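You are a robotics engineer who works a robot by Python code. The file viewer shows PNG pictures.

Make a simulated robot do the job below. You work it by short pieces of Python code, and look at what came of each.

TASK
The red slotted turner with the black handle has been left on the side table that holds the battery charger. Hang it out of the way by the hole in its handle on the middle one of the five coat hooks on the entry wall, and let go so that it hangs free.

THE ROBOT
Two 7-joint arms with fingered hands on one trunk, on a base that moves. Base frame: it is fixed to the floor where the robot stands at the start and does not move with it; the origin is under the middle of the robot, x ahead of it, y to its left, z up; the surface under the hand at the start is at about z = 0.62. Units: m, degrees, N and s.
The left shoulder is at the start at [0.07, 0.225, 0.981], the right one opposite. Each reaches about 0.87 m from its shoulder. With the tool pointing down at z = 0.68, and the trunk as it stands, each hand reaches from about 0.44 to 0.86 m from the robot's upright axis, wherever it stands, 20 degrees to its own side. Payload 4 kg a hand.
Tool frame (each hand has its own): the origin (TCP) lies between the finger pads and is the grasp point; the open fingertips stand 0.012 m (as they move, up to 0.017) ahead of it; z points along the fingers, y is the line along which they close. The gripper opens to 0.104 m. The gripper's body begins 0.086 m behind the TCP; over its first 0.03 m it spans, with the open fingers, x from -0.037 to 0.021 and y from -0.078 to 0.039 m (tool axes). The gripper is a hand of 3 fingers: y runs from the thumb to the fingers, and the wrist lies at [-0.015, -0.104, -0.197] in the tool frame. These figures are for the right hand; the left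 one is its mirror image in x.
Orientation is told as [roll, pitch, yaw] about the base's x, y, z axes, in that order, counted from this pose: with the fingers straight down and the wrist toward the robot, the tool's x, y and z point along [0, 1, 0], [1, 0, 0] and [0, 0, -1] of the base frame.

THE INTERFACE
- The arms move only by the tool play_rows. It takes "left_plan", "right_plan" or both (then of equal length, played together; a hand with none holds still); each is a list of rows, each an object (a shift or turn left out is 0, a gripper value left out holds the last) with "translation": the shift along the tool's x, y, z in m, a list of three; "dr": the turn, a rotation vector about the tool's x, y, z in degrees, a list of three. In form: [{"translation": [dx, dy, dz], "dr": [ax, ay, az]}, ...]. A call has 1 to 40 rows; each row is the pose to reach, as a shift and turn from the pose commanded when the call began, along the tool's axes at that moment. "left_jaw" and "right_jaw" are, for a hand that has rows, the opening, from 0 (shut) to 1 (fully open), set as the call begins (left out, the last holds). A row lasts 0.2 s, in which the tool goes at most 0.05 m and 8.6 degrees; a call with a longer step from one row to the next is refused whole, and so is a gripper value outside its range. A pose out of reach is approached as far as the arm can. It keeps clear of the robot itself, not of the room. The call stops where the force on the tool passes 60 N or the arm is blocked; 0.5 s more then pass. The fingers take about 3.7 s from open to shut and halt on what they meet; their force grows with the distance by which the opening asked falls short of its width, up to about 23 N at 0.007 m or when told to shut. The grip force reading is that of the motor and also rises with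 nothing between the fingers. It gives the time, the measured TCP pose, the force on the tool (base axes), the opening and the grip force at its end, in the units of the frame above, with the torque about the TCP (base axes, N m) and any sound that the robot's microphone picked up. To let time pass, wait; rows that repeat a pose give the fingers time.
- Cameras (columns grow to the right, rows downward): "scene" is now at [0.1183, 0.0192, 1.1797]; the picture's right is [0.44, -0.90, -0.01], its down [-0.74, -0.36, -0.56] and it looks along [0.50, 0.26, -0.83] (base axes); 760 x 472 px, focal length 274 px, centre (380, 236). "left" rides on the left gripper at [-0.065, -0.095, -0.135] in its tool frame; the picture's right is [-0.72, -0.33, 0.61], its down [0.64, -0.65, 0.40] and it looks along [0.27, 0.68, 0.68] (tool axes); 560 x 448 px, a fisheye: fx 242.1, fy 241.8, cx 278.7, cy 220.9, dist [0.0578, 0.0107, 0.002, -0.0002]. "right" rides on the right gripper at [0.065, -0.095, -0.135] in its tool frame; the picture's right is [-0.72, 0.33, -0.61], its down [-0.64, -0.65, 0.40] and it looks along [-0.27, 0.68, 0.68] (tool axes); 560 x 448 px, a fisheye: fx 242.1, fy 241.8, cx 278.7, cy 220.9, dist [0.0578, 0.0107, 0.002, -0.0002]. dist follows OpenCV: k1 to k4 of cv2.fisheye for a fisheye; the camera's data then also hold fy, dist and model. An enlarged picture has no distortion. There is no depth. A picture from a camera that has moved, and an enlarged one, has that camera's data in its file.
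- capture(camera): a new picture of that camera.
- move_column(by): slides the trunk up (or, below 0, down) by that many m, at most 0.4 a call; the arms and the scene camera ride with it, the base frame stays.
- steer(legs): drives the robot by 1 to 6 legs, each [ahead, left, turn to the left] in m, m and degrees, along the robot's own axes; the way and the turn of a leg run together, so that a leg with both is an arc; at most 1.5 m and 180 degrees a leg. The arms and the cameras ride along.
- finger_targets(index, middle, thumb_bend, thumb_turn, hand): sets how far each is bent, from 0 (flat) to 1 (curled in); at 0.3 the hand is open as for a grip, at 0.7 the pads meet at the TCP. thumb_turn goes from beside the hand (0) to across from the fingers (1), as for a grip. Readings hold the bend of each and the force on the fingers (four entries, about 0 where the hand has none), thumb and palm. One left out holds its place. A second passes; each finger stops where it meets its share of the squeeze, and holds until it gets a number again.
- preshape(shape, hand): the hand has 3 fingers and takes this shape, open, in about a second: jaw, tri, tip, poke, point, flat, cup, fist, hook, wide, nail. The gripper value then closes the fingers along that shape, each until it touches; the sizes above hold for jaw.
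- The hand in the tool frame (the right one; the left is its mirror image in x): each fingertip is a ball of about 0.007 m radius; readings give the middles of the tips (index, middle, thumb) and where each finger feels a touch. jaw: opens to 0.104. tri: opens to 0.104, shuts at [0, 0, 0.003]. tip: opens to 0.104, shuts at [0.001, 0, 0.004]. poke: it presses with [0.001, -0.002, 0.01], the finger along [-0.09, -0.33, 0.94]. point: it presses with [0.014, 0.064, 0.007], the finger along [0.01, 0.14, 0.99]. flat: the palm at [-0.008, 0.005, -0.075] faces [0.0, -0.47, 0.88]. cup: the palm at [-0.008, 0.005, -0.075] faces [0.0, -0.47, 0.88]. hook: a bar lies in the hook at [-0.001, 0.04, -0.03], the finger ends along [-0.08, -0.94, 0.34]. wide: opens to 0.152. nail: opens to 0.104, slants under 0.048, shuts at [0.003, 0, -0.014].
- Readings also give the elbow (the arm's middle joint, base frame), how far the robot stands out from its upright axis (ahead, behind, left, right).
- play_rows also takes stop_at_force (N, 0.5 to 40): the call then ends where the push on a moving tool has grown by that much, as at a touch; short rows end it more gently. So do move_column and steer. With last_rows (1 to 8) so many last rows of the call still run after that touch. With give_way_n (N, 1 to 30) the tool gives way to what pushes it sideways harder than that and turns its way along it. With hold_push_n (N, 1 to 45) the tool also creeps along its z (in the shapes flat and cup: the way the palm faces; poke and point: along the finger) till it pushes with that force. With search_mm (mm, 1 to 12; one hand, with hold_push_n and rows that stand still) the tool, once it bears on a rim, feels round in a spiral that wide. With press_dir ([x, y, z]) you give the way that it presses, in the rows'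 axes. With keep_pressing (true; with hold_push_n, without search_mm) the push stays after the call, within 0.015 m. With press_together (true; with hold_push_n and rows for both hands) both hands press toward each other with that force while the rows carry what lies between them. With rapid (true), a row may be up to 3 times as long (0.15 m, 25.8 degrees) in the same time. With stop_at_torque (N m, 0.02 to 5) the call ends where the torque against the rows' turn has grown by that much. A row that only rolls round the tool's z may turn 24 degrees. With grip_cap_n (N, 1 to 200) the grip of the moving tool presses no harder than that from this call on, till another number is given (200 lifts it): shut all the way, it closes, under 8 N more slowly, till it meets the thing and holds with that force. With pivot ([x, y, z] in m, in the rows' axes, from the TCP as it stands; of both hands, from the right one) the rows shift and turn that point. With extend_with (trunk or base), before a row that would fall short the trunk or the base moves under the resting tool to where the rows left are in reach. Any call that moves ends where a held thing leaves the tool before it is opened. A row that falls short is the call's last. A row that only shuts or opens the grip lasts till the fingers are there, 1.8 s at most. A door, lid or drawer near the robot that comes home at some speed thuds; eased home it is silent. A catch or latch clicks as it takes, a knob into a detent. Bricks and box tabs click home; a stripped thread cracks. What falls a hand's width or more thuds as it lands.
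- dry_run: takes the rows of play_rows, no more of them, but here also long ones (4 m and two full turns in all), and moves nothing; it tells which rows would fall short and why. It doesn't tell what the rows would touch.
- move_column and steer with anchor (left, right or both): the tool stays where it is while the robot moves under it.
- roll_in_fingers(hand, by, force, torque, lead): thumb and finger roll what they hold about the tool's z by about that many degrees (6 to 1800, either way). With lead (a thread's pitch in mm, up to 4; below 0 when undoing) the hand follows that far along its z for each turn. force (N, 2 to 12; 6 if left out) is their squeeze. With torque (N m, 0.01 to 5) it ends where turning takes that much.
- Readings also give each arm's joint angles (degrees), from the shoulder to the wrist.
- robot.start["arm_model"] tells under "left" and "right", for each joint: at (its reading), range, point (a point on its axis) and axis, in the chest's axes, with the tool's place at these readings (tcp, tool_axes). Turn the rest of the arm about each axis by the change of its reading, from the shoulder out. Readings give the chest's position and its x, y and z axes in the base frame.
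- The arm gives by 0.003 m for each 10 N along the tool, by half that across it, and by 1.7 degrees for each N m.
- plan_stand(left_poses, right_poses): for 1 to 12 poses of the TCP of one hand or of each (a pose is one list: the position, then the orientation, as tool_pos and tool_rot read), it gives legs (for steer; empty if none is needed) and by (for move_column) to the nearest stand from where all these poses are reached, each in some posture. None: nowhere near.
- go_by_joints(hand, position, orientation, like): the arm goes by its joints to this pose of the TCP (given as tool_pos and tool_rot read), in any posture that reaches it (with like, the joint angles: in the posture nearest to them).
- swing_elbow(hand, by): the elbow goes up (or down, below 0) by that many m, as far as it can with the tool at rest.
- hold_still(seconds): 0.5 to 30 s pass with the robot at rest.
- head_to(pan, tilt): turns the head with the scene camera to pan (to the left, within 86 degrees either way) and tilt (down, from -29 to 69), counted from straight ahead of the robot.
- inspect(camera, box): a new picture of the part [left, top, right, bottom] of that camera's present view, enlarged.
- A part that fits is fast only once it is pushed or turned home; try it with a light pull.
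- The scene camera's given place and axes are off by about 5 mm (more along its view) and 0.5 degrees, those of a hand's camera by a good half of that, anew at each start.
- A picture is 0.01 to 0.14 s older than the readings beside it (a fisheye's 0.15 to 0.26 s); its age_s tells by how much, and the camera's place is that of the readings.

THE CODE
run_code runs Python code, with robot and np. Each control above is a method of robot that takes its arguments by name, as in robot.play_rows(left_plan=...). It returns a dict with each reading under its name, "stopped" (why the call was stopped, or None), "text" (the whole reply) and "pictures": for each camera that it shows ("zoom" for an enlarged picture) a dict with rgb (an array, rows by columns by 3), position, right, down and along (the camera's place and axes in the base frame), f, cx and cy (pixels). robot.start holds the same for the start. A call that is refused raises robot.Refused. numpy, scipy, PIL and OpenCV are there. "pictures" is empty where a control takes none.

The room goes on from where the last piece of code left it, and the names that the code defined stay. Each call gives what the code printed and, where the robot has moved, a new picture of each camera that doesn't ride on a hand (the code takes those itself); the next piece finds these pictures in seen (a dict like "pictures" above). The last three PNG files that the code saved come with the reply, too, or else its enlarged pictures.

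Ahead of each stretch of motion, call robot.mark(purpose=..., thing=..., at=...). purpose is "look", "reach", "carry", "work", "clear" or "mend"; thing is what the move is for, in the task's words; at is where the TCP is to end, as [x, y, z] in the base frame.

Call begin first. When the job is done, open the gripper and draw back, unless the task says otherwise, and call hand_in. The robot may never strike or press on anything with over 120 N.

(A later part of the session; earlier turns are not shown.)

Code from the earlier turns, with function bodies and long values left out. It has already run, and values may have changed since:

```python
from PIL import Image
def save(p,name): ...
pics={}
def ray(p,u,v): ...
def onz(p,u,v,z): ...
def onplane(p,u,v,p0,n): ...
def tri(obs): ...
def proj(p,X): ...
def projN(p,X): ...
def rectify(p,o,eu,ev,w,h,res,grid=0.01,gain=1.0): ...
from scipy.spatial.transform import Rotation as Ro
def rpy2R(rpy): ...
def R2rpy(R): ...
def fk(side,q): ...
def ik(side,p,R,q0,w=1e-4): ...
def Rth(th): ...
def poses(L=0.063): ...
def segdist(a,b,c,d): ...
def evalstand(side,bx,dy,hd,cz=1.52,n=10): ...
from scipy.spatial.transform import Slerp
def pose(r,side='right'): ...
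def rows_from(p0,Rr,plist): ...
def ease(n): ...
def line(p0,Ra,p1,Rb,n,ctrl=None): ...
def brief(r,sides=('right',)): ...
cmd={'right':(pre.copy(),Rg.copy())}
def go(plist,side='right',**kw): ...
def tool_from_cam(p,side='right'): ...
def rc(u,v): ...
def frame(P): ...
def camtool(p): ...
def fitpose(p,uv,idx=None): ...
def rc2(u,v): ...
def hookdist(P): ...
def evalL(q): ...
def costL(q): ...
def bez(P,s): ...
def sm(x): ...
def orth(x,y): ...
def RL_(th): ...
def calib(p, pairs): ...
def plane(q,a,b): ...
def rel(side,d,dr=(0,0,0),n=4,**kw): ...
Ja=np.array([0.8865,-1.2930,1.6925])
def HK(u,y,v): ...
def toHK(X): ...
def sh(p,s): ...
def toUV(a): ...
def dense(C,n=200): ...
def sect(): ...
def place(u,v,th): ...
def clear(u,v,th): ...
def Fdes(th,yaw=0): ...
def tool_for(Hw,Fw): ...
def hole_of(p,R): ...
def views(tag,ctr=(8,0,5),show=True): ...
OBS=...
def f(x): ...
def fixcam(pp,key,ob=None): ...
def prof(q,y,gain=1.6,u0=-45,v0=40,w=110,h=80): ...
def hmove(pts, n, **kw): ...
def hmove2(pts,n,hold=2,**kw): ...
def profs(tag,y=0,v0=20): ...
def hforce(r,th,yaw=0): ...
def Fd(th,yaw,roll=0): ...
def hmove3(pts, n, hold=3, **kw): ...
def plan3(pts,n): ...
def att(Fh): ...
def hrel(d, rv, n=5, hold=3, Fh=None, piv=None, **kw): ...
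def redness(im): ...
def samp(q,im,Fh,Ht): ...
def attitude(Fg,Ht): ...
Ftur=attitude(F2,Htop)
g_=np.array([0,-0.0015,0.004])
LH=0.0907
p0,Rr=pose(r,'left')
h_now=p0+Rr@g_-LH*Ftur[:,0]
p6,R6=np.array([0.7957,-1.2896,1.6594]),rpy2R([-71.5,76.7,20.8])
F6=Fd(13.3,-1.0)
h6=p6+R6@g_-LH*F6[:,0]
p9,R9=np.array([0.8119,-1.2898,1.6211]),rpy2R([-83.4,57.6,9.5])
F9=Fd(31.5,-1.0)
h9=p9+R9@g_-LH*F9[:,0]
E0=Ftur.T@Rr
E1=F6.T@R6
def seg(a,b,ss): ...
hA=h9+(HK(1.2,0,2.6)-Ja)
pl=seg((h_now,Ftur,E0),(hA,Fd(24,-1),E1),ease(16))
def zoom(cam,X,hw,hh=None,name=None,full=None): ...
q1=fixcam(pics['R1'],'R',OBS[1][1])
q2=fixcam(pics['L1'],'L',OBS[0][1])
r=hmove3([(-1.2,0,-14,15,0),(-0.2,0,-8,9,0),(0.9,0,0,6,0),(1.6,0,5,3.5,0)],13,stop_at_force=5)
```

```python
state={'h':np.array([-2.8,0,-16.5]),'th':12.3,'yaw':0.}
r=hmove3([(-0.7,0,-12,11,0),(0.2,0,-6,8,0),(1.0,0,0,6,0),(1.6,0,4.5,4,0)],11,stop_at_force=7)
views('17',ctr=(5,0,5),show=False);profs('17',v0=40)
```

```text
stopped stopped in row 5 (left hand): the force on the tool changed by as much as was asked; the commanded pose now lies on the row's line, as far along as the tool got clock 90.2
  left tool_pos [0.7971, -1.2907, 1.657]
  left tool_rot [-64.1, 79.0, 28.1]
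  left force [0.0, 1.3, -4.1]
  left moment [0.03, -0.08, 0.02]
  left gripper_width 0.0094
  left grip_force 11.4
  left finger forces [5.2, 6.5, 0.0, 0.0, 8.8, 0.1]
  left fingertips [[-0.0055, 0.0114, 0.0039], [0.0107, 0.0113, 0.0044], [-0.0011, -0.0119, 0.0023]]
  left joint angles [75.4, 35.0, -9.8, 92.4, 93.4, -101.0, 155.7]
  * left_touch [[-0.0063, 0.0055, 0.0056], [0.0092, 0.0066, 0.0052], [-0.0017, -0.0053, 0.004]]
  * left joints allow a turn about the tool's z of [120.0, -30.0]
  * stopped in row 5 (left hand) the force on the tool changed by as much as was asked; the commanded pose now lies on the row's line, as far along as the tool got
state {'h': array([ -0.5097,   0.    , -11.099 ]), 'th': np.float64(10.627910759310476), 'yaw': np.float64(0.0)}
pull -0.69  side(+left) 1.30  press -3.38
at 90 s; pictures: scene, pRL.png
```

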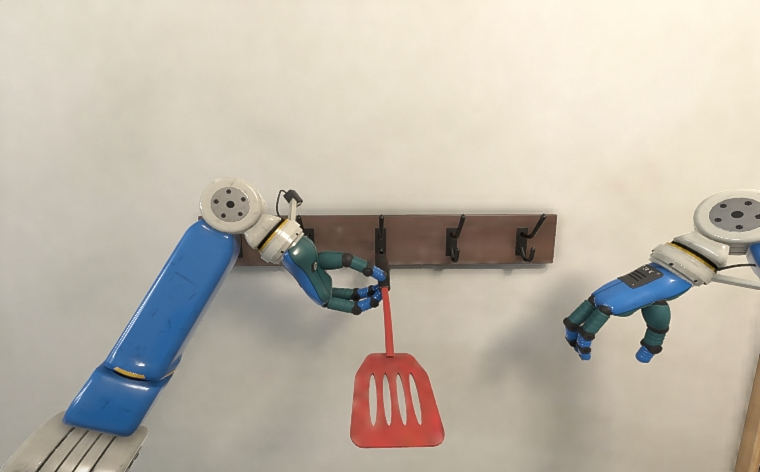

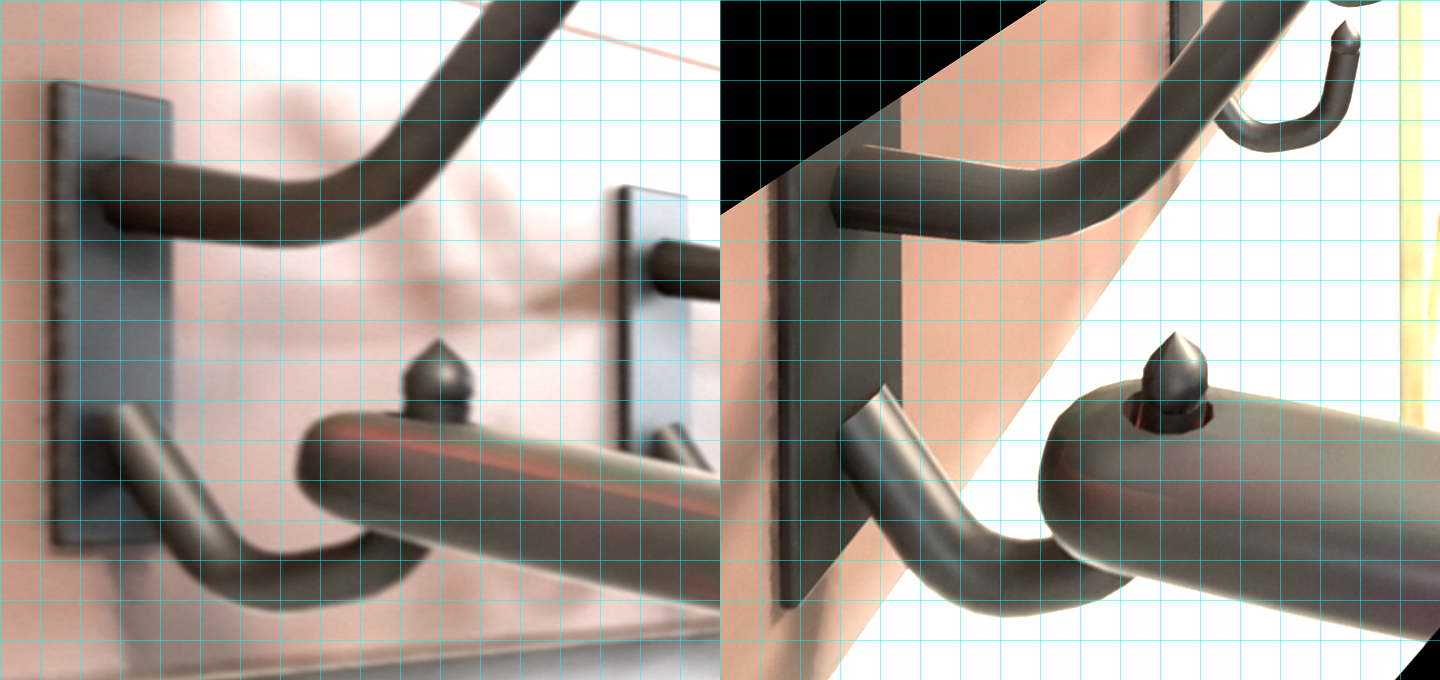

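```python
Ftur=attitude(Fd(12,-2),HK(-1.2,0,-10))
a=zoom('scene',HK(0,0,-10),14,14,'S17z');a=zoom('left',HK(-1,0,-10),22,22,'L17z');a=zoom('right',HK(-3,0,-15),16,16,'R17z')
```

```text
fit [3.94 0.07 1.63 0.96] 0.178
hole axis: pitch 12.0 lateral 3.9 ; handle dir pitch 12.0, yaw -0.4
at 90 s; pictures: S17z.png, L17z.png, R17z.png
```

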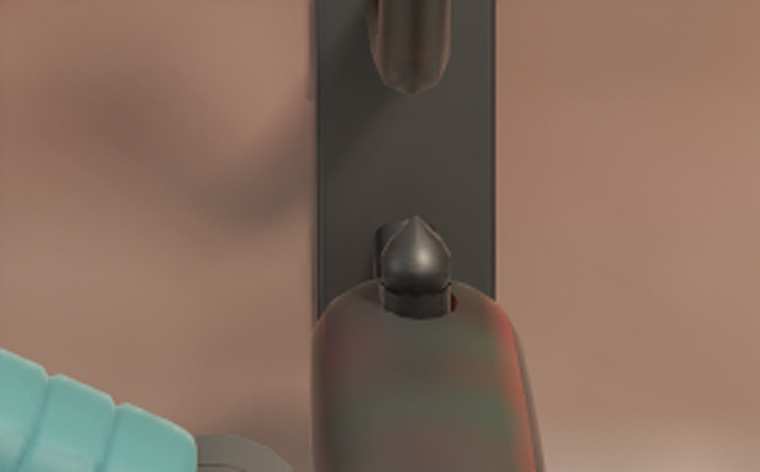

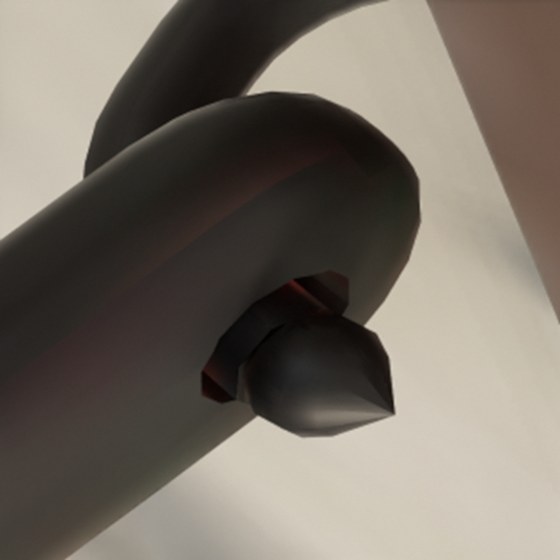

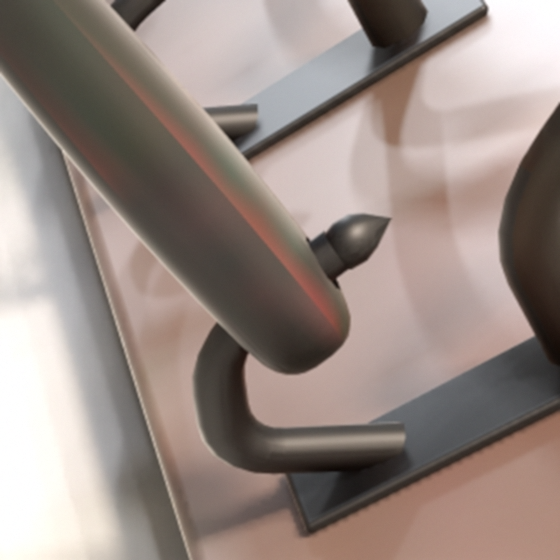

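```python
state={'h':np.array([-2.6,-0.8,-14.3]),'th':11.0,'yaw':0.}
r=hmove3([(-0.9,0,-11.5,15,0),(0.3,0,-5.5,15,0),(1.0,0,0,11,0)],9,stop_at_force=9)
views('18',ctr=(5,0,5),show=False);profs('18',v0=40)
```

```text
stopped stopped in row 8 (left hand): the force on the tool changed by as much as was asked; the commanded pose now lies on the row's line, as far along as the tool got clock 92.3
  left tool_pos [0.7964, -1.2886, 1.6564]
  left tool_rot [-69.3, 76.7, 23.2]
  left force [1.1, 0.0, -5.7]
  left moment [0.03, -0.06, 0.05]
  left gripper_width 0.0081
  left grip_force 11.2
  left finger forces [6.8, 6.1, 0.0, 0.1, 8.1, 0.1]
  left fingertips [[-0.0055, 0.0114, 0.0039], [0.0103, 0.0106, 0.0045], [-0.0011, -0.0119, 0.0023]]
  left joint angles [74.9, 35.5, -9.6, 94.0, 92.3, -100.2, 154.7]
  * left_touch [[-0.0063, 0.0071, 0.0045], [0.0114, 0.0061, 0.0051], [-0.0005, -0.0054, 0.0032]]
  * left joints allow a turn about the tool's z of [120.0, -60.0]
  * stopped in row 8 (left hand) the force on the tool changed by as much as was asked; the commanded pose now lies on the row's line, as far along as the tool got
state {'h': array([ 0.7545,  0.    , -2.3391]), 'th': np.float64(13.54348972366498), 'yaw': np.float64(0.0)}
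pull -0.21  side(+left) -0.03  press -5.14
at 92 s; pictures: scene, pRL.png
```

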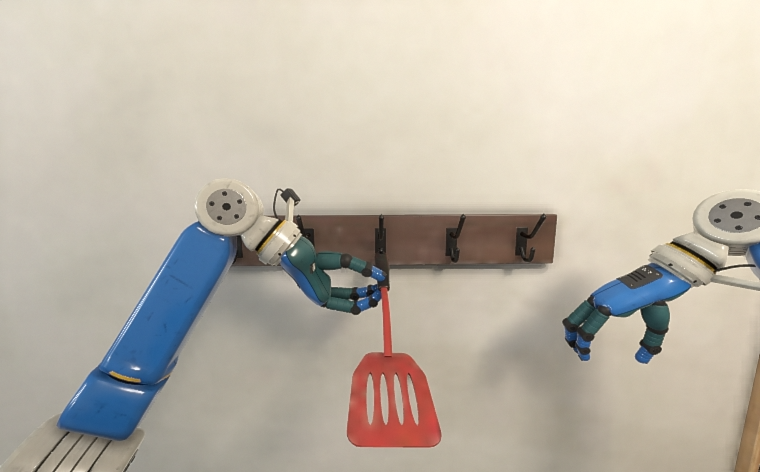

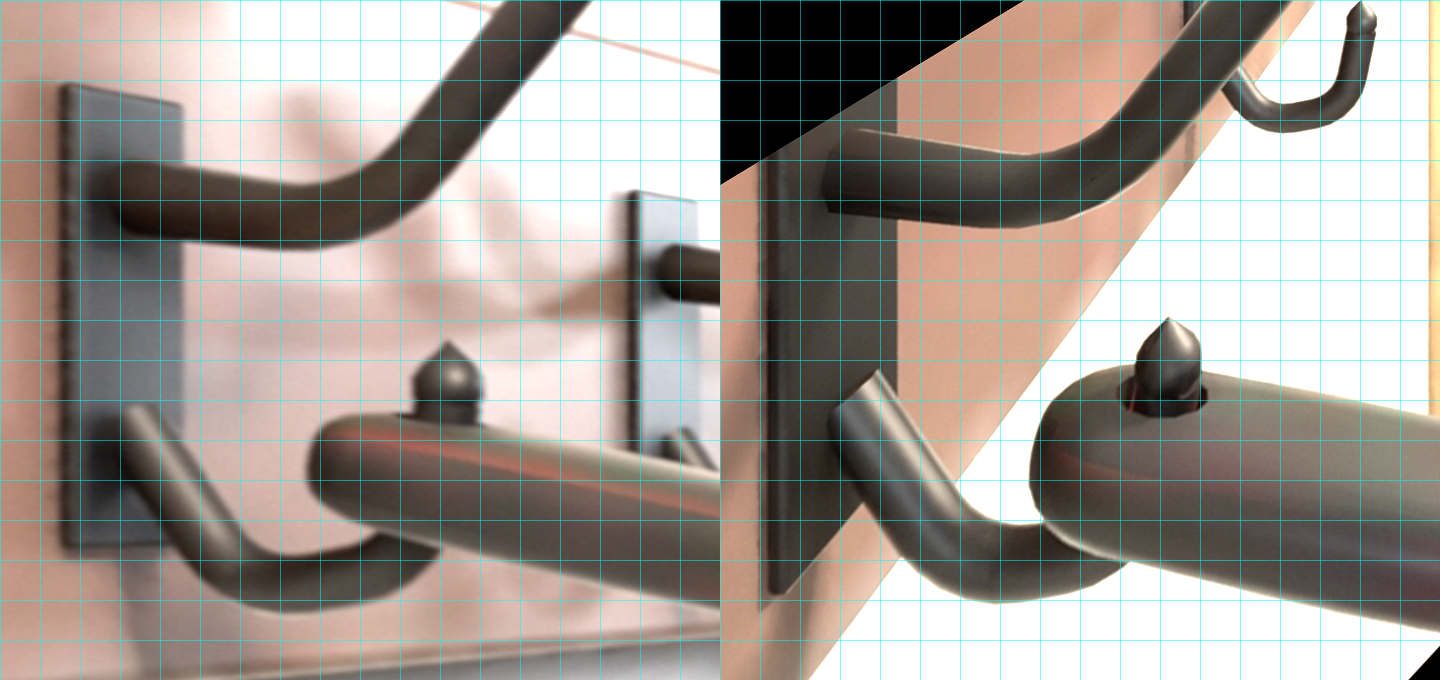

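```python
state={'h':np.array([-0.5,0,-8.5]),'th':13.3,'yaw':0.}
r=hmove3([(-0.7,0,-9.3,21,0)],5)
views('19',ctr=(5,0,5),show=False);profs('19',v0=40)
```

```text
stopped None clock 94.2
  left tool_pos [0.7986, -1.2903, 1.6462]
  left tool_rot [-78.2, 70.0, 14.7]
  left force [3.5, 0.5, 0.4]
  left moment [0.02, -0.03, 0.01]
  left gripper_width 0.0096
  left grip_force 11.1
  left finger forces [4.8, 4.8, 0.2, 0.1, 9.3, 0.0]
  left fingertips [[-0.0059, 0.0099, 0.0044], [0.0105, 0.0093, 0.0043], [-0.0007, -0.0114, 0.0017]]
  left joint angles [71.4, 36.1, -9.7, 98.9, 88.2, -96.3, 150.3]
  * left_mean force [3.58, 0.3, 0.43]
  * left_touch [[-0.006, 0.0048, 0.0053], [0.0107, 0.0044, 0.0038], [-0.0008, -0.0066, 0.0027]]
  * right_mean force [0.09, -0.01, 0.2]
  * left joints allow a turn about the tool's z of [110.0, -40.0]
state {'h': array([-0.7,  0. , -9.3]), 'th': np.float64(21.0), 'yaw': np.float64(0.0)}
pull 3.64  side(+left) 0.18  press -0.24
at 94 s; pictures: scene, pRL.png
```

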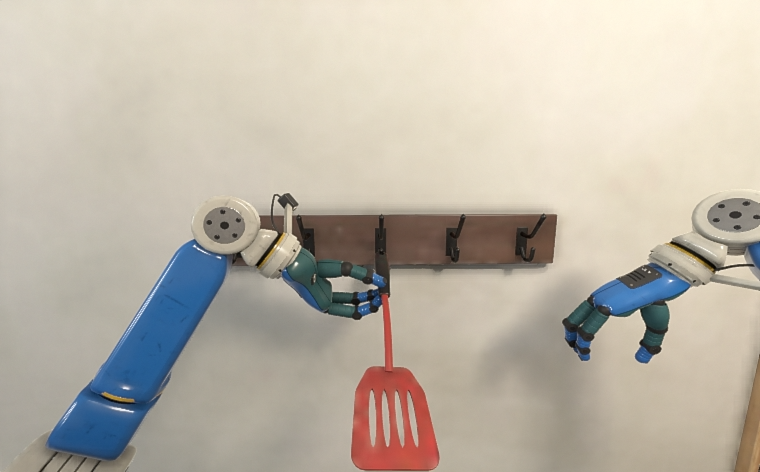

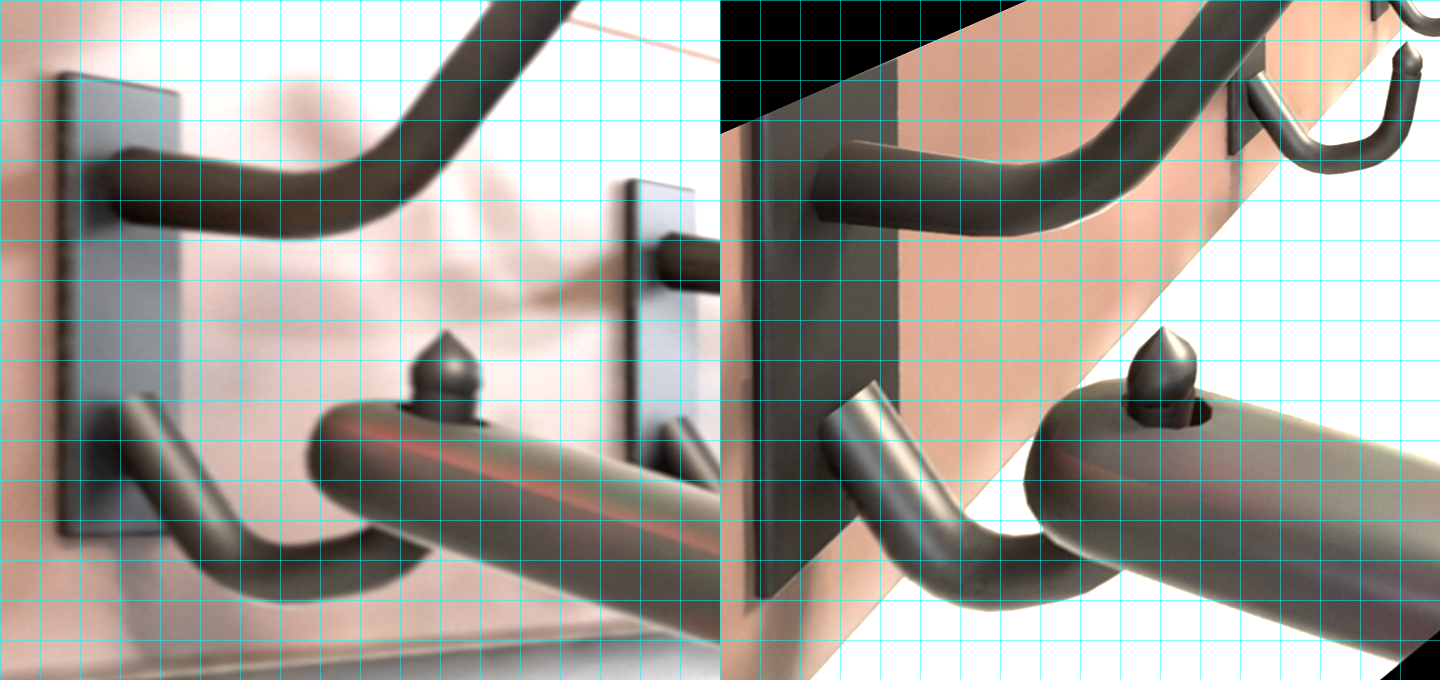

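```python
state={'h':np.array([1.8,0,-15.5]),'th':20.3,'yaw':0.}
r=hmove3([(-1.2,0,-12.5,21,0),(-0.6,0,-9,21,0)],5)
views('20',ctr=(5,0,5),show=False);profs('20',v0=40)
```

```text
stopped None clock 95.8
  left tool_pos [0.799, -1.2897, 1.6512]
  left tool_rot [-78.2, 69.4, 14.7]
  left force [-1.7, 0.6, -1.2]
  left moment [0.01, -0.01, 0.02]
  left gripper_width 0.0096
  left grip_force 10.7
  left finger forces [4.0, 6.0, 0.0, 0.1, 9.6, 0.0]
  left fingertips [[-0.0066, 0.009, 0.0031], [0.0105, 0.0093, 0.0043], [-0.0004, -0.0131, 0.0019]]
  left joint angles [72.1, 36.1, -9.8, 97.8, 88.0, -96.4, 149.5]
  * left_mean force [-0.75, -0.26, -0.95]
  * left_touch [[-0.0059, 0.0048, 0.0035], [0.0108, 0.005, 0.0041], [-0.0002, -0.0075, 0.0036]]
  * right_mean force [0.18, 0.15, 0.08]
  * left joints allow a turn about the tool's z of [110.0, -70.0]
state {'h': array([-0.6,  0. , -9. ]), 'th': np.float64(21.0), 'yaw': np.float64(0.0)}
pull -0.91  side(+left) -0.23  press 0.03
at 96 s; pictures: scene, pRL.png
```

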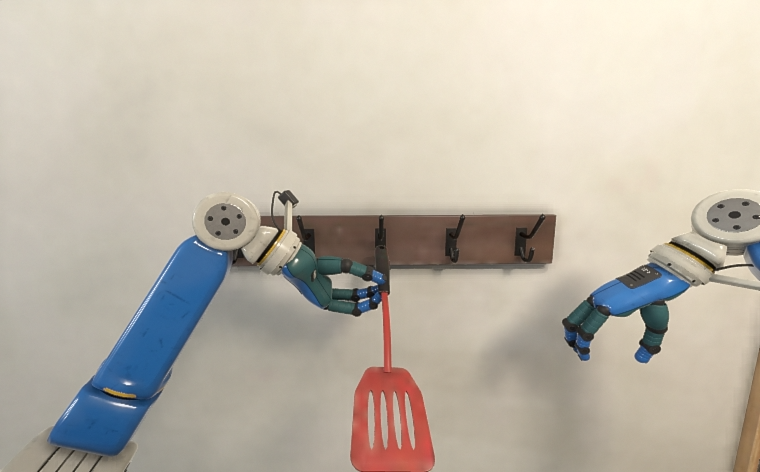

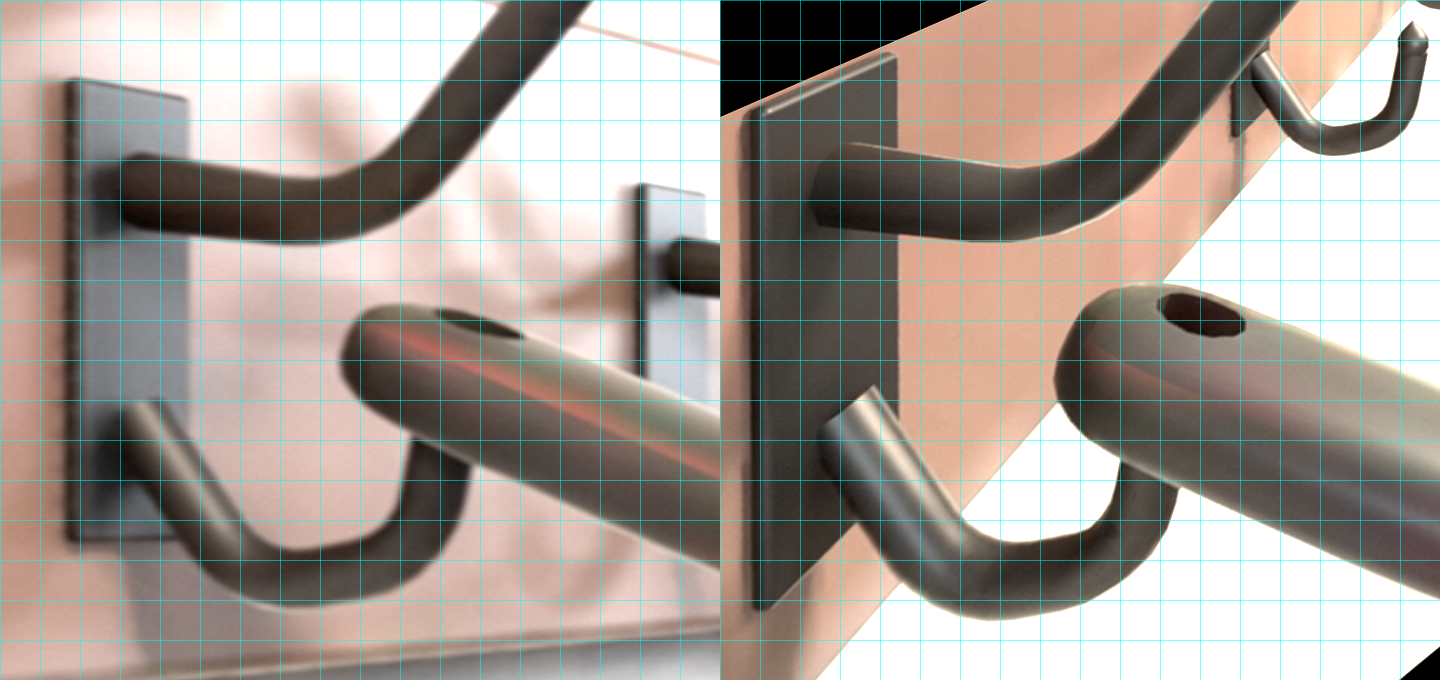

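```python
state={'h':np.array([0.8,0,-5.5]),'th':23.3,'yaw':0.}
r=hmove3([(1.6,0,0,16,0),(2.0,0,5.5,7,0),(4,0,7.8,4,0),(10,0,9,4,0),(24,0,14,8,0)],16,hold=0,stop_at_force=7)
views('21',ctr=(15,0,25),show=False);profs('21',v0=50)
```

```text
stopped None clock 100.3
  left tool_pos [0.7725, -1.2898, 1.694]
  left tool_rot [-47.1, 83.2, 45.1]
  left force [-0.1, 0.7, -1.0]
  left moment [0.0, -0.08, 0.02]
  left gripper_width 0.0092
  left grip_force 11.2
  left finger forces [4.2, 5.4, 0.0, 0.1, 9.0, 0.0]
  left fingertips [[-0.0053, 0.0095, 0.0046], [0.0107, 0.0102, 0.0041], [0.0, -0.012, 0.0029]]
  left joint angles [82.7, 43.7, -18.0, 90.0, 106.6, -96.1, 161.0]
  * left_touch [[-0.0056, 0.0031, 0.0046], [0.0109, 0.0054, 0.0045], [-0.001, -0.0065, 0.0028]]
  * left joints allow a turn about the tool's z of [130.0, -50.0]
state {'h': array([24.,  0., 14.]), 'th': np.float64(8.0), 'yaw': np.float64(0.0)}
pull -0.22  side(+left) 0.71  press -0.32
at 100 s; pictures: scene, pRL.png
```

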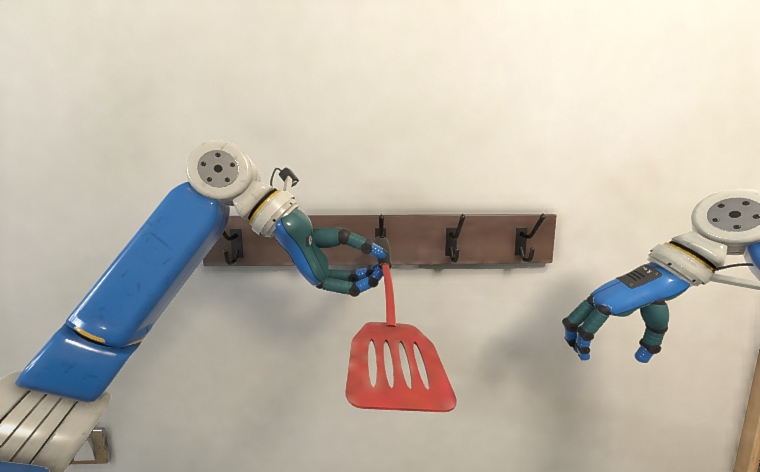

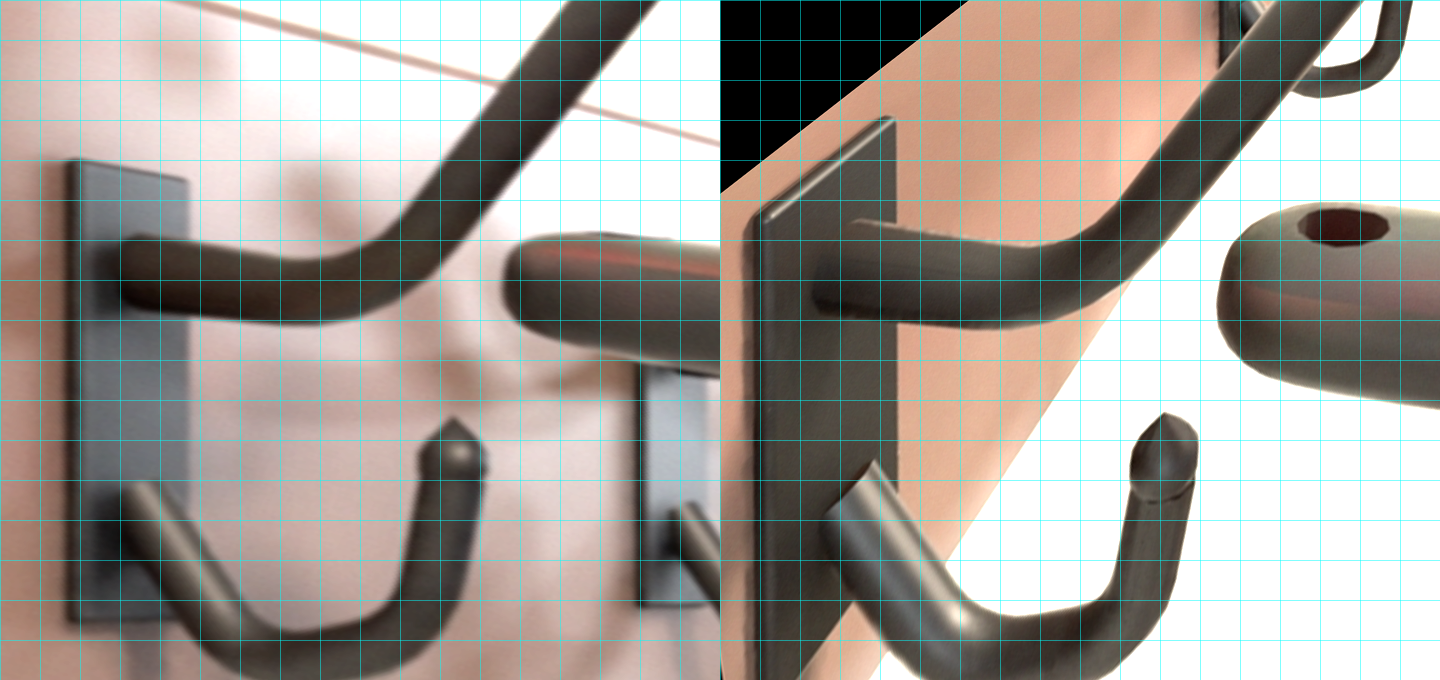

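```python
state={'h':np.array([21.5,0,15.8]),'th':7.5,'yaw':0.}
dU=np.array([np.sin(np.radians(39)),np.cos(np.radians(39))]);eU=np.array([23.3,55.5])
def onU(s_,th=39,y=0): a=eU+dU*s_;return (a[0],y,a[1],th,0)
robot.mark(purpose='carry',thing='red slotted turner',at=plan3([onU(17)],1)[-1][0].tolist())
r=hmove3([(44,0,35,18,0),(51,0,61,32,0),(43,0,73,38,0),onU(17.5)],15,hold=2)
def viewsU(tag,ctr=(25,0,58),y=0):
    X=HK(*ctr);a=zoom('left',X,70,70);b=zoom('right',X,36,36);c_=zoom('scene',X,24,24,'S'+tag)
    pics['L'+tag],pics['R'+tag]=a,b
    qL=fixcam(a,'L');qR=fixcam(b,'R');u0=round((ctr[0]-35)/5)*5;v0=round((ctr[2]+35)/5)*5;print('u0,v0',u0,v0)
    Image.fromarray(np.hstack([prof(qR,y,1.3,w=90,h=85,u0=u0,v0=v0),prof(qL,y,1.7,w=90,h=85,u0=u0,v0=v0)])).save('pRL.png')
viewsU('22')
Ftur=attitude(Fd(39,-1),HK(39,0,75))
```

```text
stopped None clock 103.8
  left tool_pos [0.7759, -1.2897, 1.7018]
  left tool_rot [-83.7, 53.3, 9.8]
  left force [0.2, -0.6, -0.6]
  left moment [0.0, -0.05, 0.05]
  left gripper_width 0.0092
  left grip_force 11.4
  left finger forces [4.3, 5.0, 0.0, 0.0, 9.0, 0.0]
  left fingertips [[-0.0053, 0.0095, 0.0046], [0.0108, 0.0085, 0.004], [-0.0014, -0.012, 0.0017]]
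  left joint angles [77.6, 47.4, -16.6, 104.3, 90.0, -84.2, 146.0]
  * left_mean force [-0.11, 0.08, -0.5]
  * left_touch [[-0.006, 0.0039, 0.0047], [0.011, 0.0051, 0.0048], [-0.0011, -0.0069, 0.003]]
  * right_mean force [0.12, -0.11, 0.15]
  * left joints allow a turn about the tool's z of [360.0, -80.0]
state {'h': array([34.3131,  0.    , 69.1001]), 'th': np.float64(39.0), 'yaw': np.float64(0.0)}
pull -0.07  side(+left) 0.09  press 0.25
u0,v0 -10 95
fit [1.83 0.72 0.57 3.71] 0.156
hole axis: pitch 38.3 lateral 1.8 ; handle dir pitch 38.3, yaw -0.4
at 104 s; pictures: scene, S22.png, pRL.png
```

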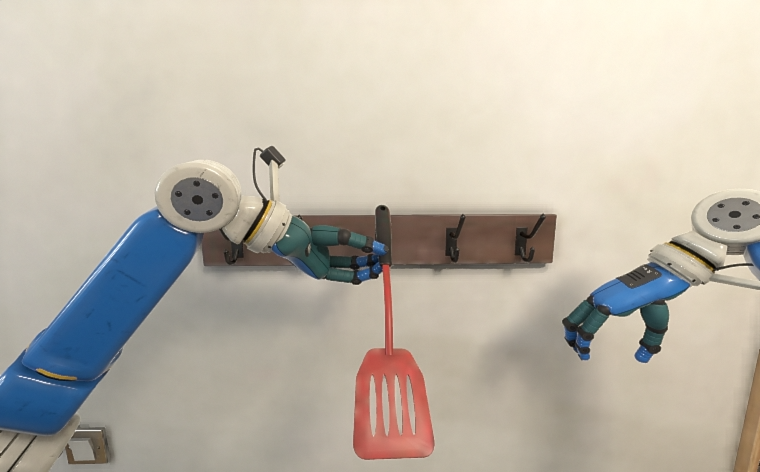

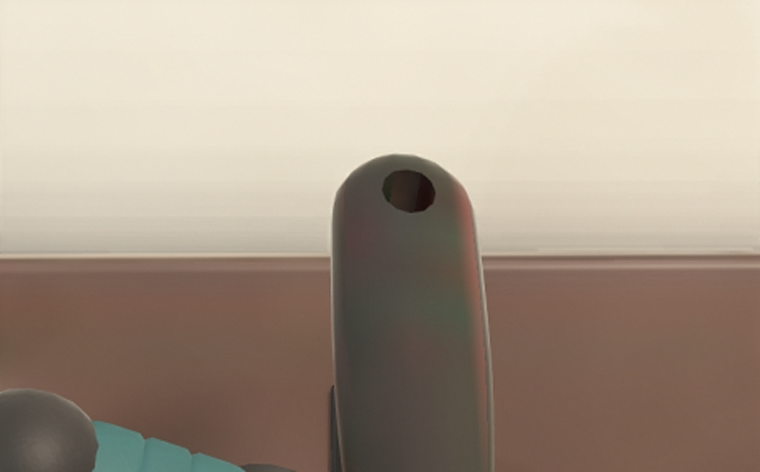

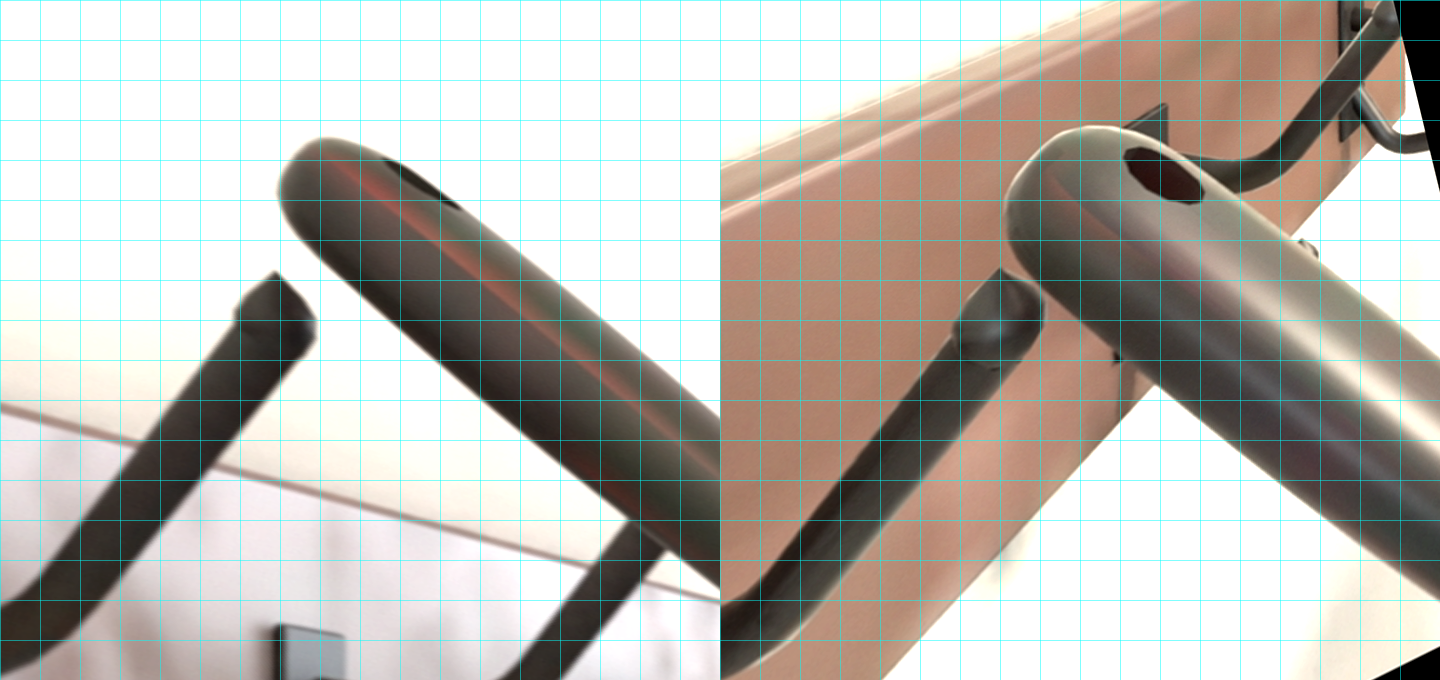

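```python
state={'h':np.array([37.7,-2.0,68.5]),'th':38.5,'yaw':0.}
a=np.array(onU(16));b=np.array(onU(10.5));off=np.array([-0.3,0,0.25,0,0])
r=hmove3([a+off,b+off],5,hold=3)
viewsU('23')
```

```text
stopped None clock 105.5
  left tool_pos [0.7835, -1.2869, 1.6953]
  left tool_rot [-84.4, 52.9, 9.2]
  left force [0.4, 0.5, -0.4]
  left moment [0.0, -0.04, 0.01]
  left gripper_width 0.0092
  left grip_force 10.8
  left finger forces [4.5, 5.0, 0.0, 0.0, 9.0, 0.1]
  left fingertips [[-0.0053, 0.0095, 0.0046], [0.0108, 0.0085, 0.004], [-0.0014, -0.012, 0.0017]]
  left joint angles [76.2, 47.4, -16.5, 104.0, 89.4, -83.3, 144.3]
  * left_mean force [-0.19, 0.0, -0.66]
  * left_touch [[-0.0057, 0.0042, 0.0053], [0.0101, 0.0045, 0.0053], [-0.0008, -0.0069, 0.0038]]
  * right_mean force [0.35, 0.13, -0.2]
  * left joints allow a turn about the tool's z of [360.0, -80.0]
state {'h': array([29.6079,  0.    , 63.91  ]), 'th': np.float64(39.0), 'yaw': np.float64(0.0)}
pull -0.23  side(+left) 0.01  press 0.17
u0,v0 -10 95
at 106 s; pictures: scene, S23.png, pRL.png
```

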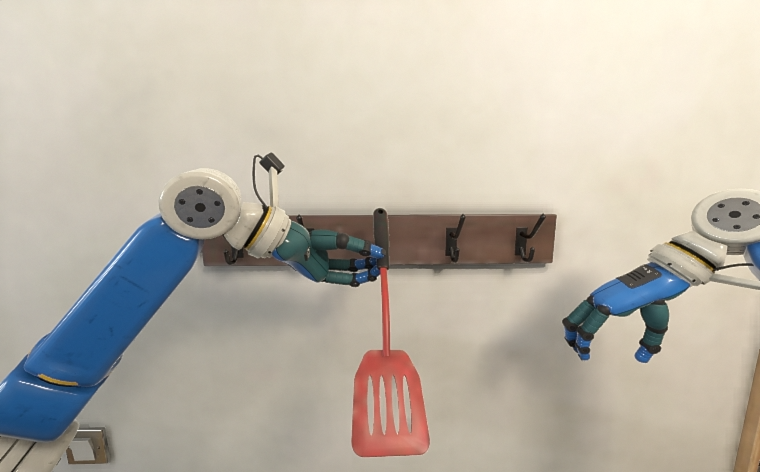

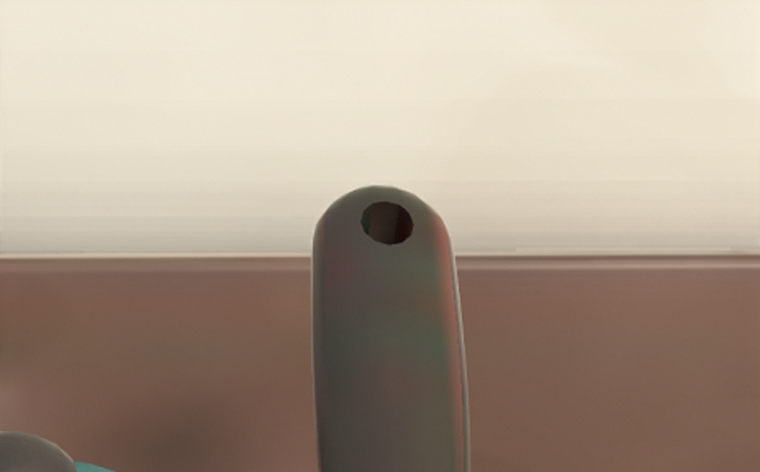

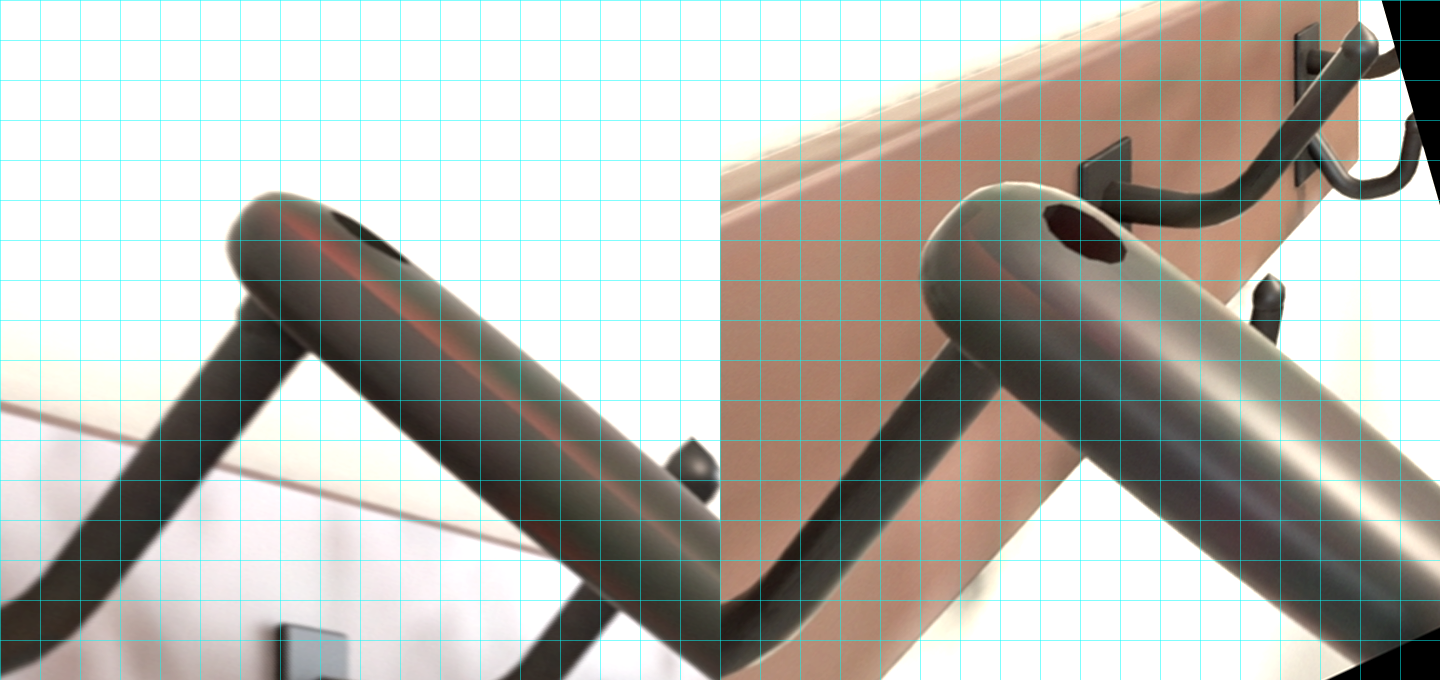

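```python
state={'h':np.array([29.7,1.2,62.0]),'th':39,'yaw':0.}
r=hmove3([onU(8),onU(-2)],6,hold=3)
viewsU('24')
```

```text
stopped None clock 107.4
  left tool_pos [0.7915, -1.289, 1.687]
  left tool_rot [-84.2, 52.9, 9.3]
  left force [0.0, 0.1, -0.3]
  left moment [-0.02, -0.06, 0.03]
  left gripper_width 0.0091
  left grip_force 11.0
  left finger forces [4.6, 4.9, 0.0, 0.1, 9.0, 0.1]
  left fingertips [[-0.0053, 0.0095, 0.0046], [0.0108, 0.0085, 0.004], [-0.0014, -0.012, 0.0017]]
  left joint angles [75.3, 46.9, -17.0, 103.7, 88.7, -82.5, 143.4]
  * left_mean force [-0.18, -0.04, -0.99]
  * left_touch [[-0.0055, 0.0038, 0.0037], [0.0102, 0.005, 0.0048], [-0.0007, -0.0072, 0.0025]]
  * right_mean force [0.33, 0.13, 0.0]
  * left joints allow a turn about the tool's z of [100.0, -80.0]
state {'h': array([22.0414,  0.    , 53.9457]), 'th': np.float64(39.0), 'yaw': np.float64(0.0)}
pull -0.43  side(+left) -0.03  press -0.09
u0,v0 -10 95
at 107 s; pictures: scene, S24.png, pRL.png
```

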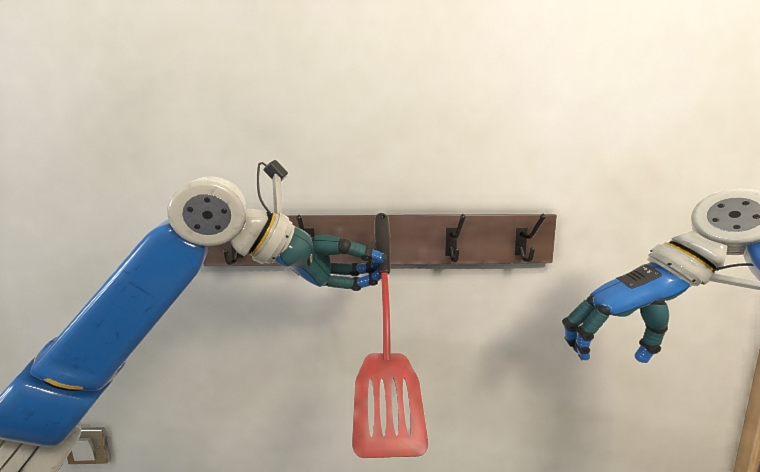

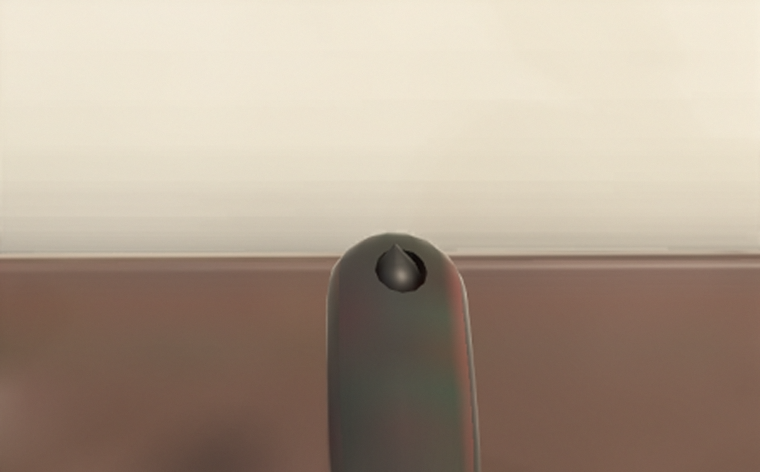

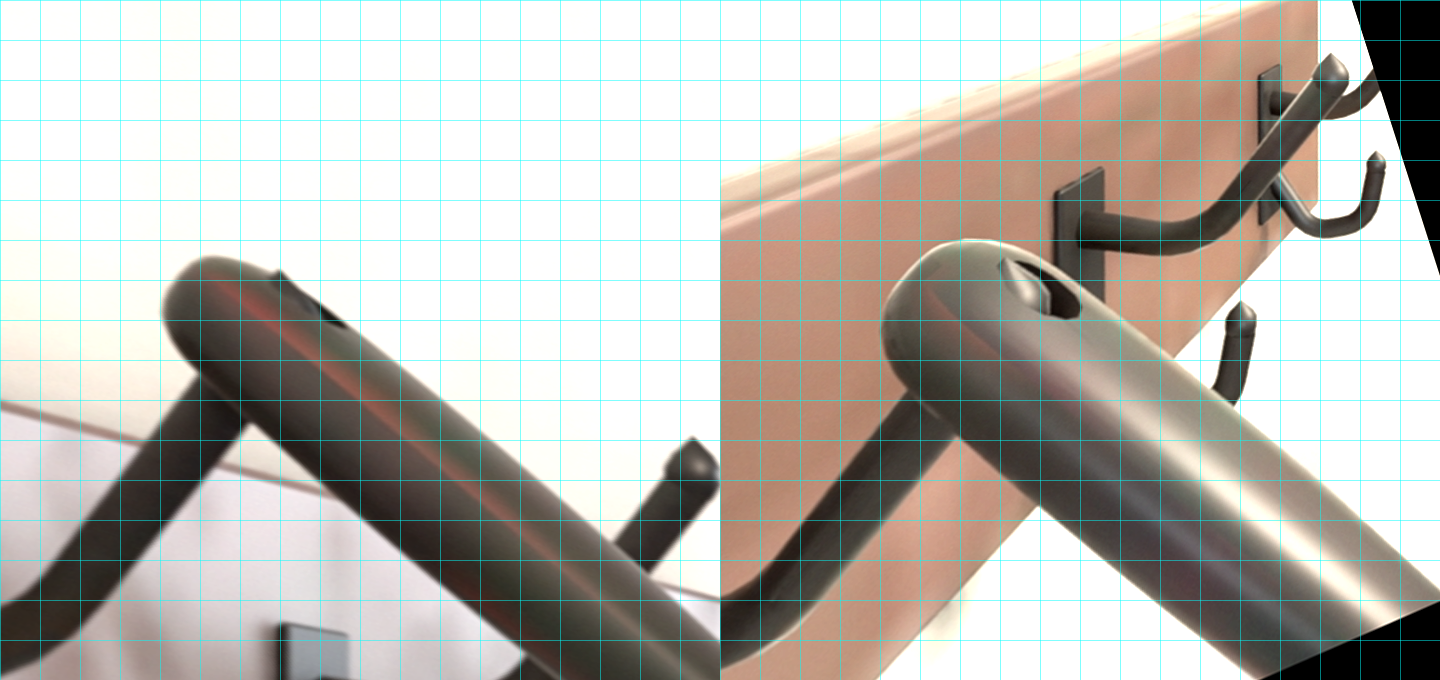

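```python
state={'h':np.array([22.1,-0.3,54.1]),'th':39,'yaw':0.}
robot.mark(purpose='work',thing='red slotted turner on the middle coat hook',at=plan3([(-8,0,19,58,0)],1)[-1][0].tolist())
r=hmove3([onU(-18,39.5),onU(-35,40)],11,hold=3)
viewsU('25',ctr=(5,0,25))
```

```text
stopped None clock 110.3
  left tool_pos [0.8128, -1.2859, 1.662]
  left tool_rot [-84.3, 51.7, 9.2]
  left force [-1.2, 0.4, 0.1]
  left moment [-0.06, -0.08, -0.02]
  left gripper_width 0.0073
  left grip_force 11.3
  left finger forces [3.2, 5.5, 0.0, 0.0, 9.8, 0.1]
  left fingertips [[-0.0067, 0.0084, 0.0036], [0.011, 0.01, 0.0043], [-0.0002, -0.0125, 0.0025]]
  left joint angles [72.0, 46.1, -18.0, 102.6, 86.5, -79.8, 138.9]
  * left_mean force [-0.55, -0.29, -0.46]
  * left_touch [[-0.0046, 0.0035, 0.0039], [0.0109, 0.0043, 0.0047], [-0.0018, -0.0088, 0.0036]]
  * right_mean force [0.03, 0.19, -0.01]
  * left joints allow a turn about the tool's z of [90.0, -90.0]
state {'h': array([ 1.2738,  0.    , 28.2999]), 'th': np.float64(40.0), 'yaw': np.float64(0.0)}
pull -0.38  side(+left) -0.27  press 0.57
u0,v0 -30 60
at 110 s; pictures: scene, S25.png, pRL.png
```

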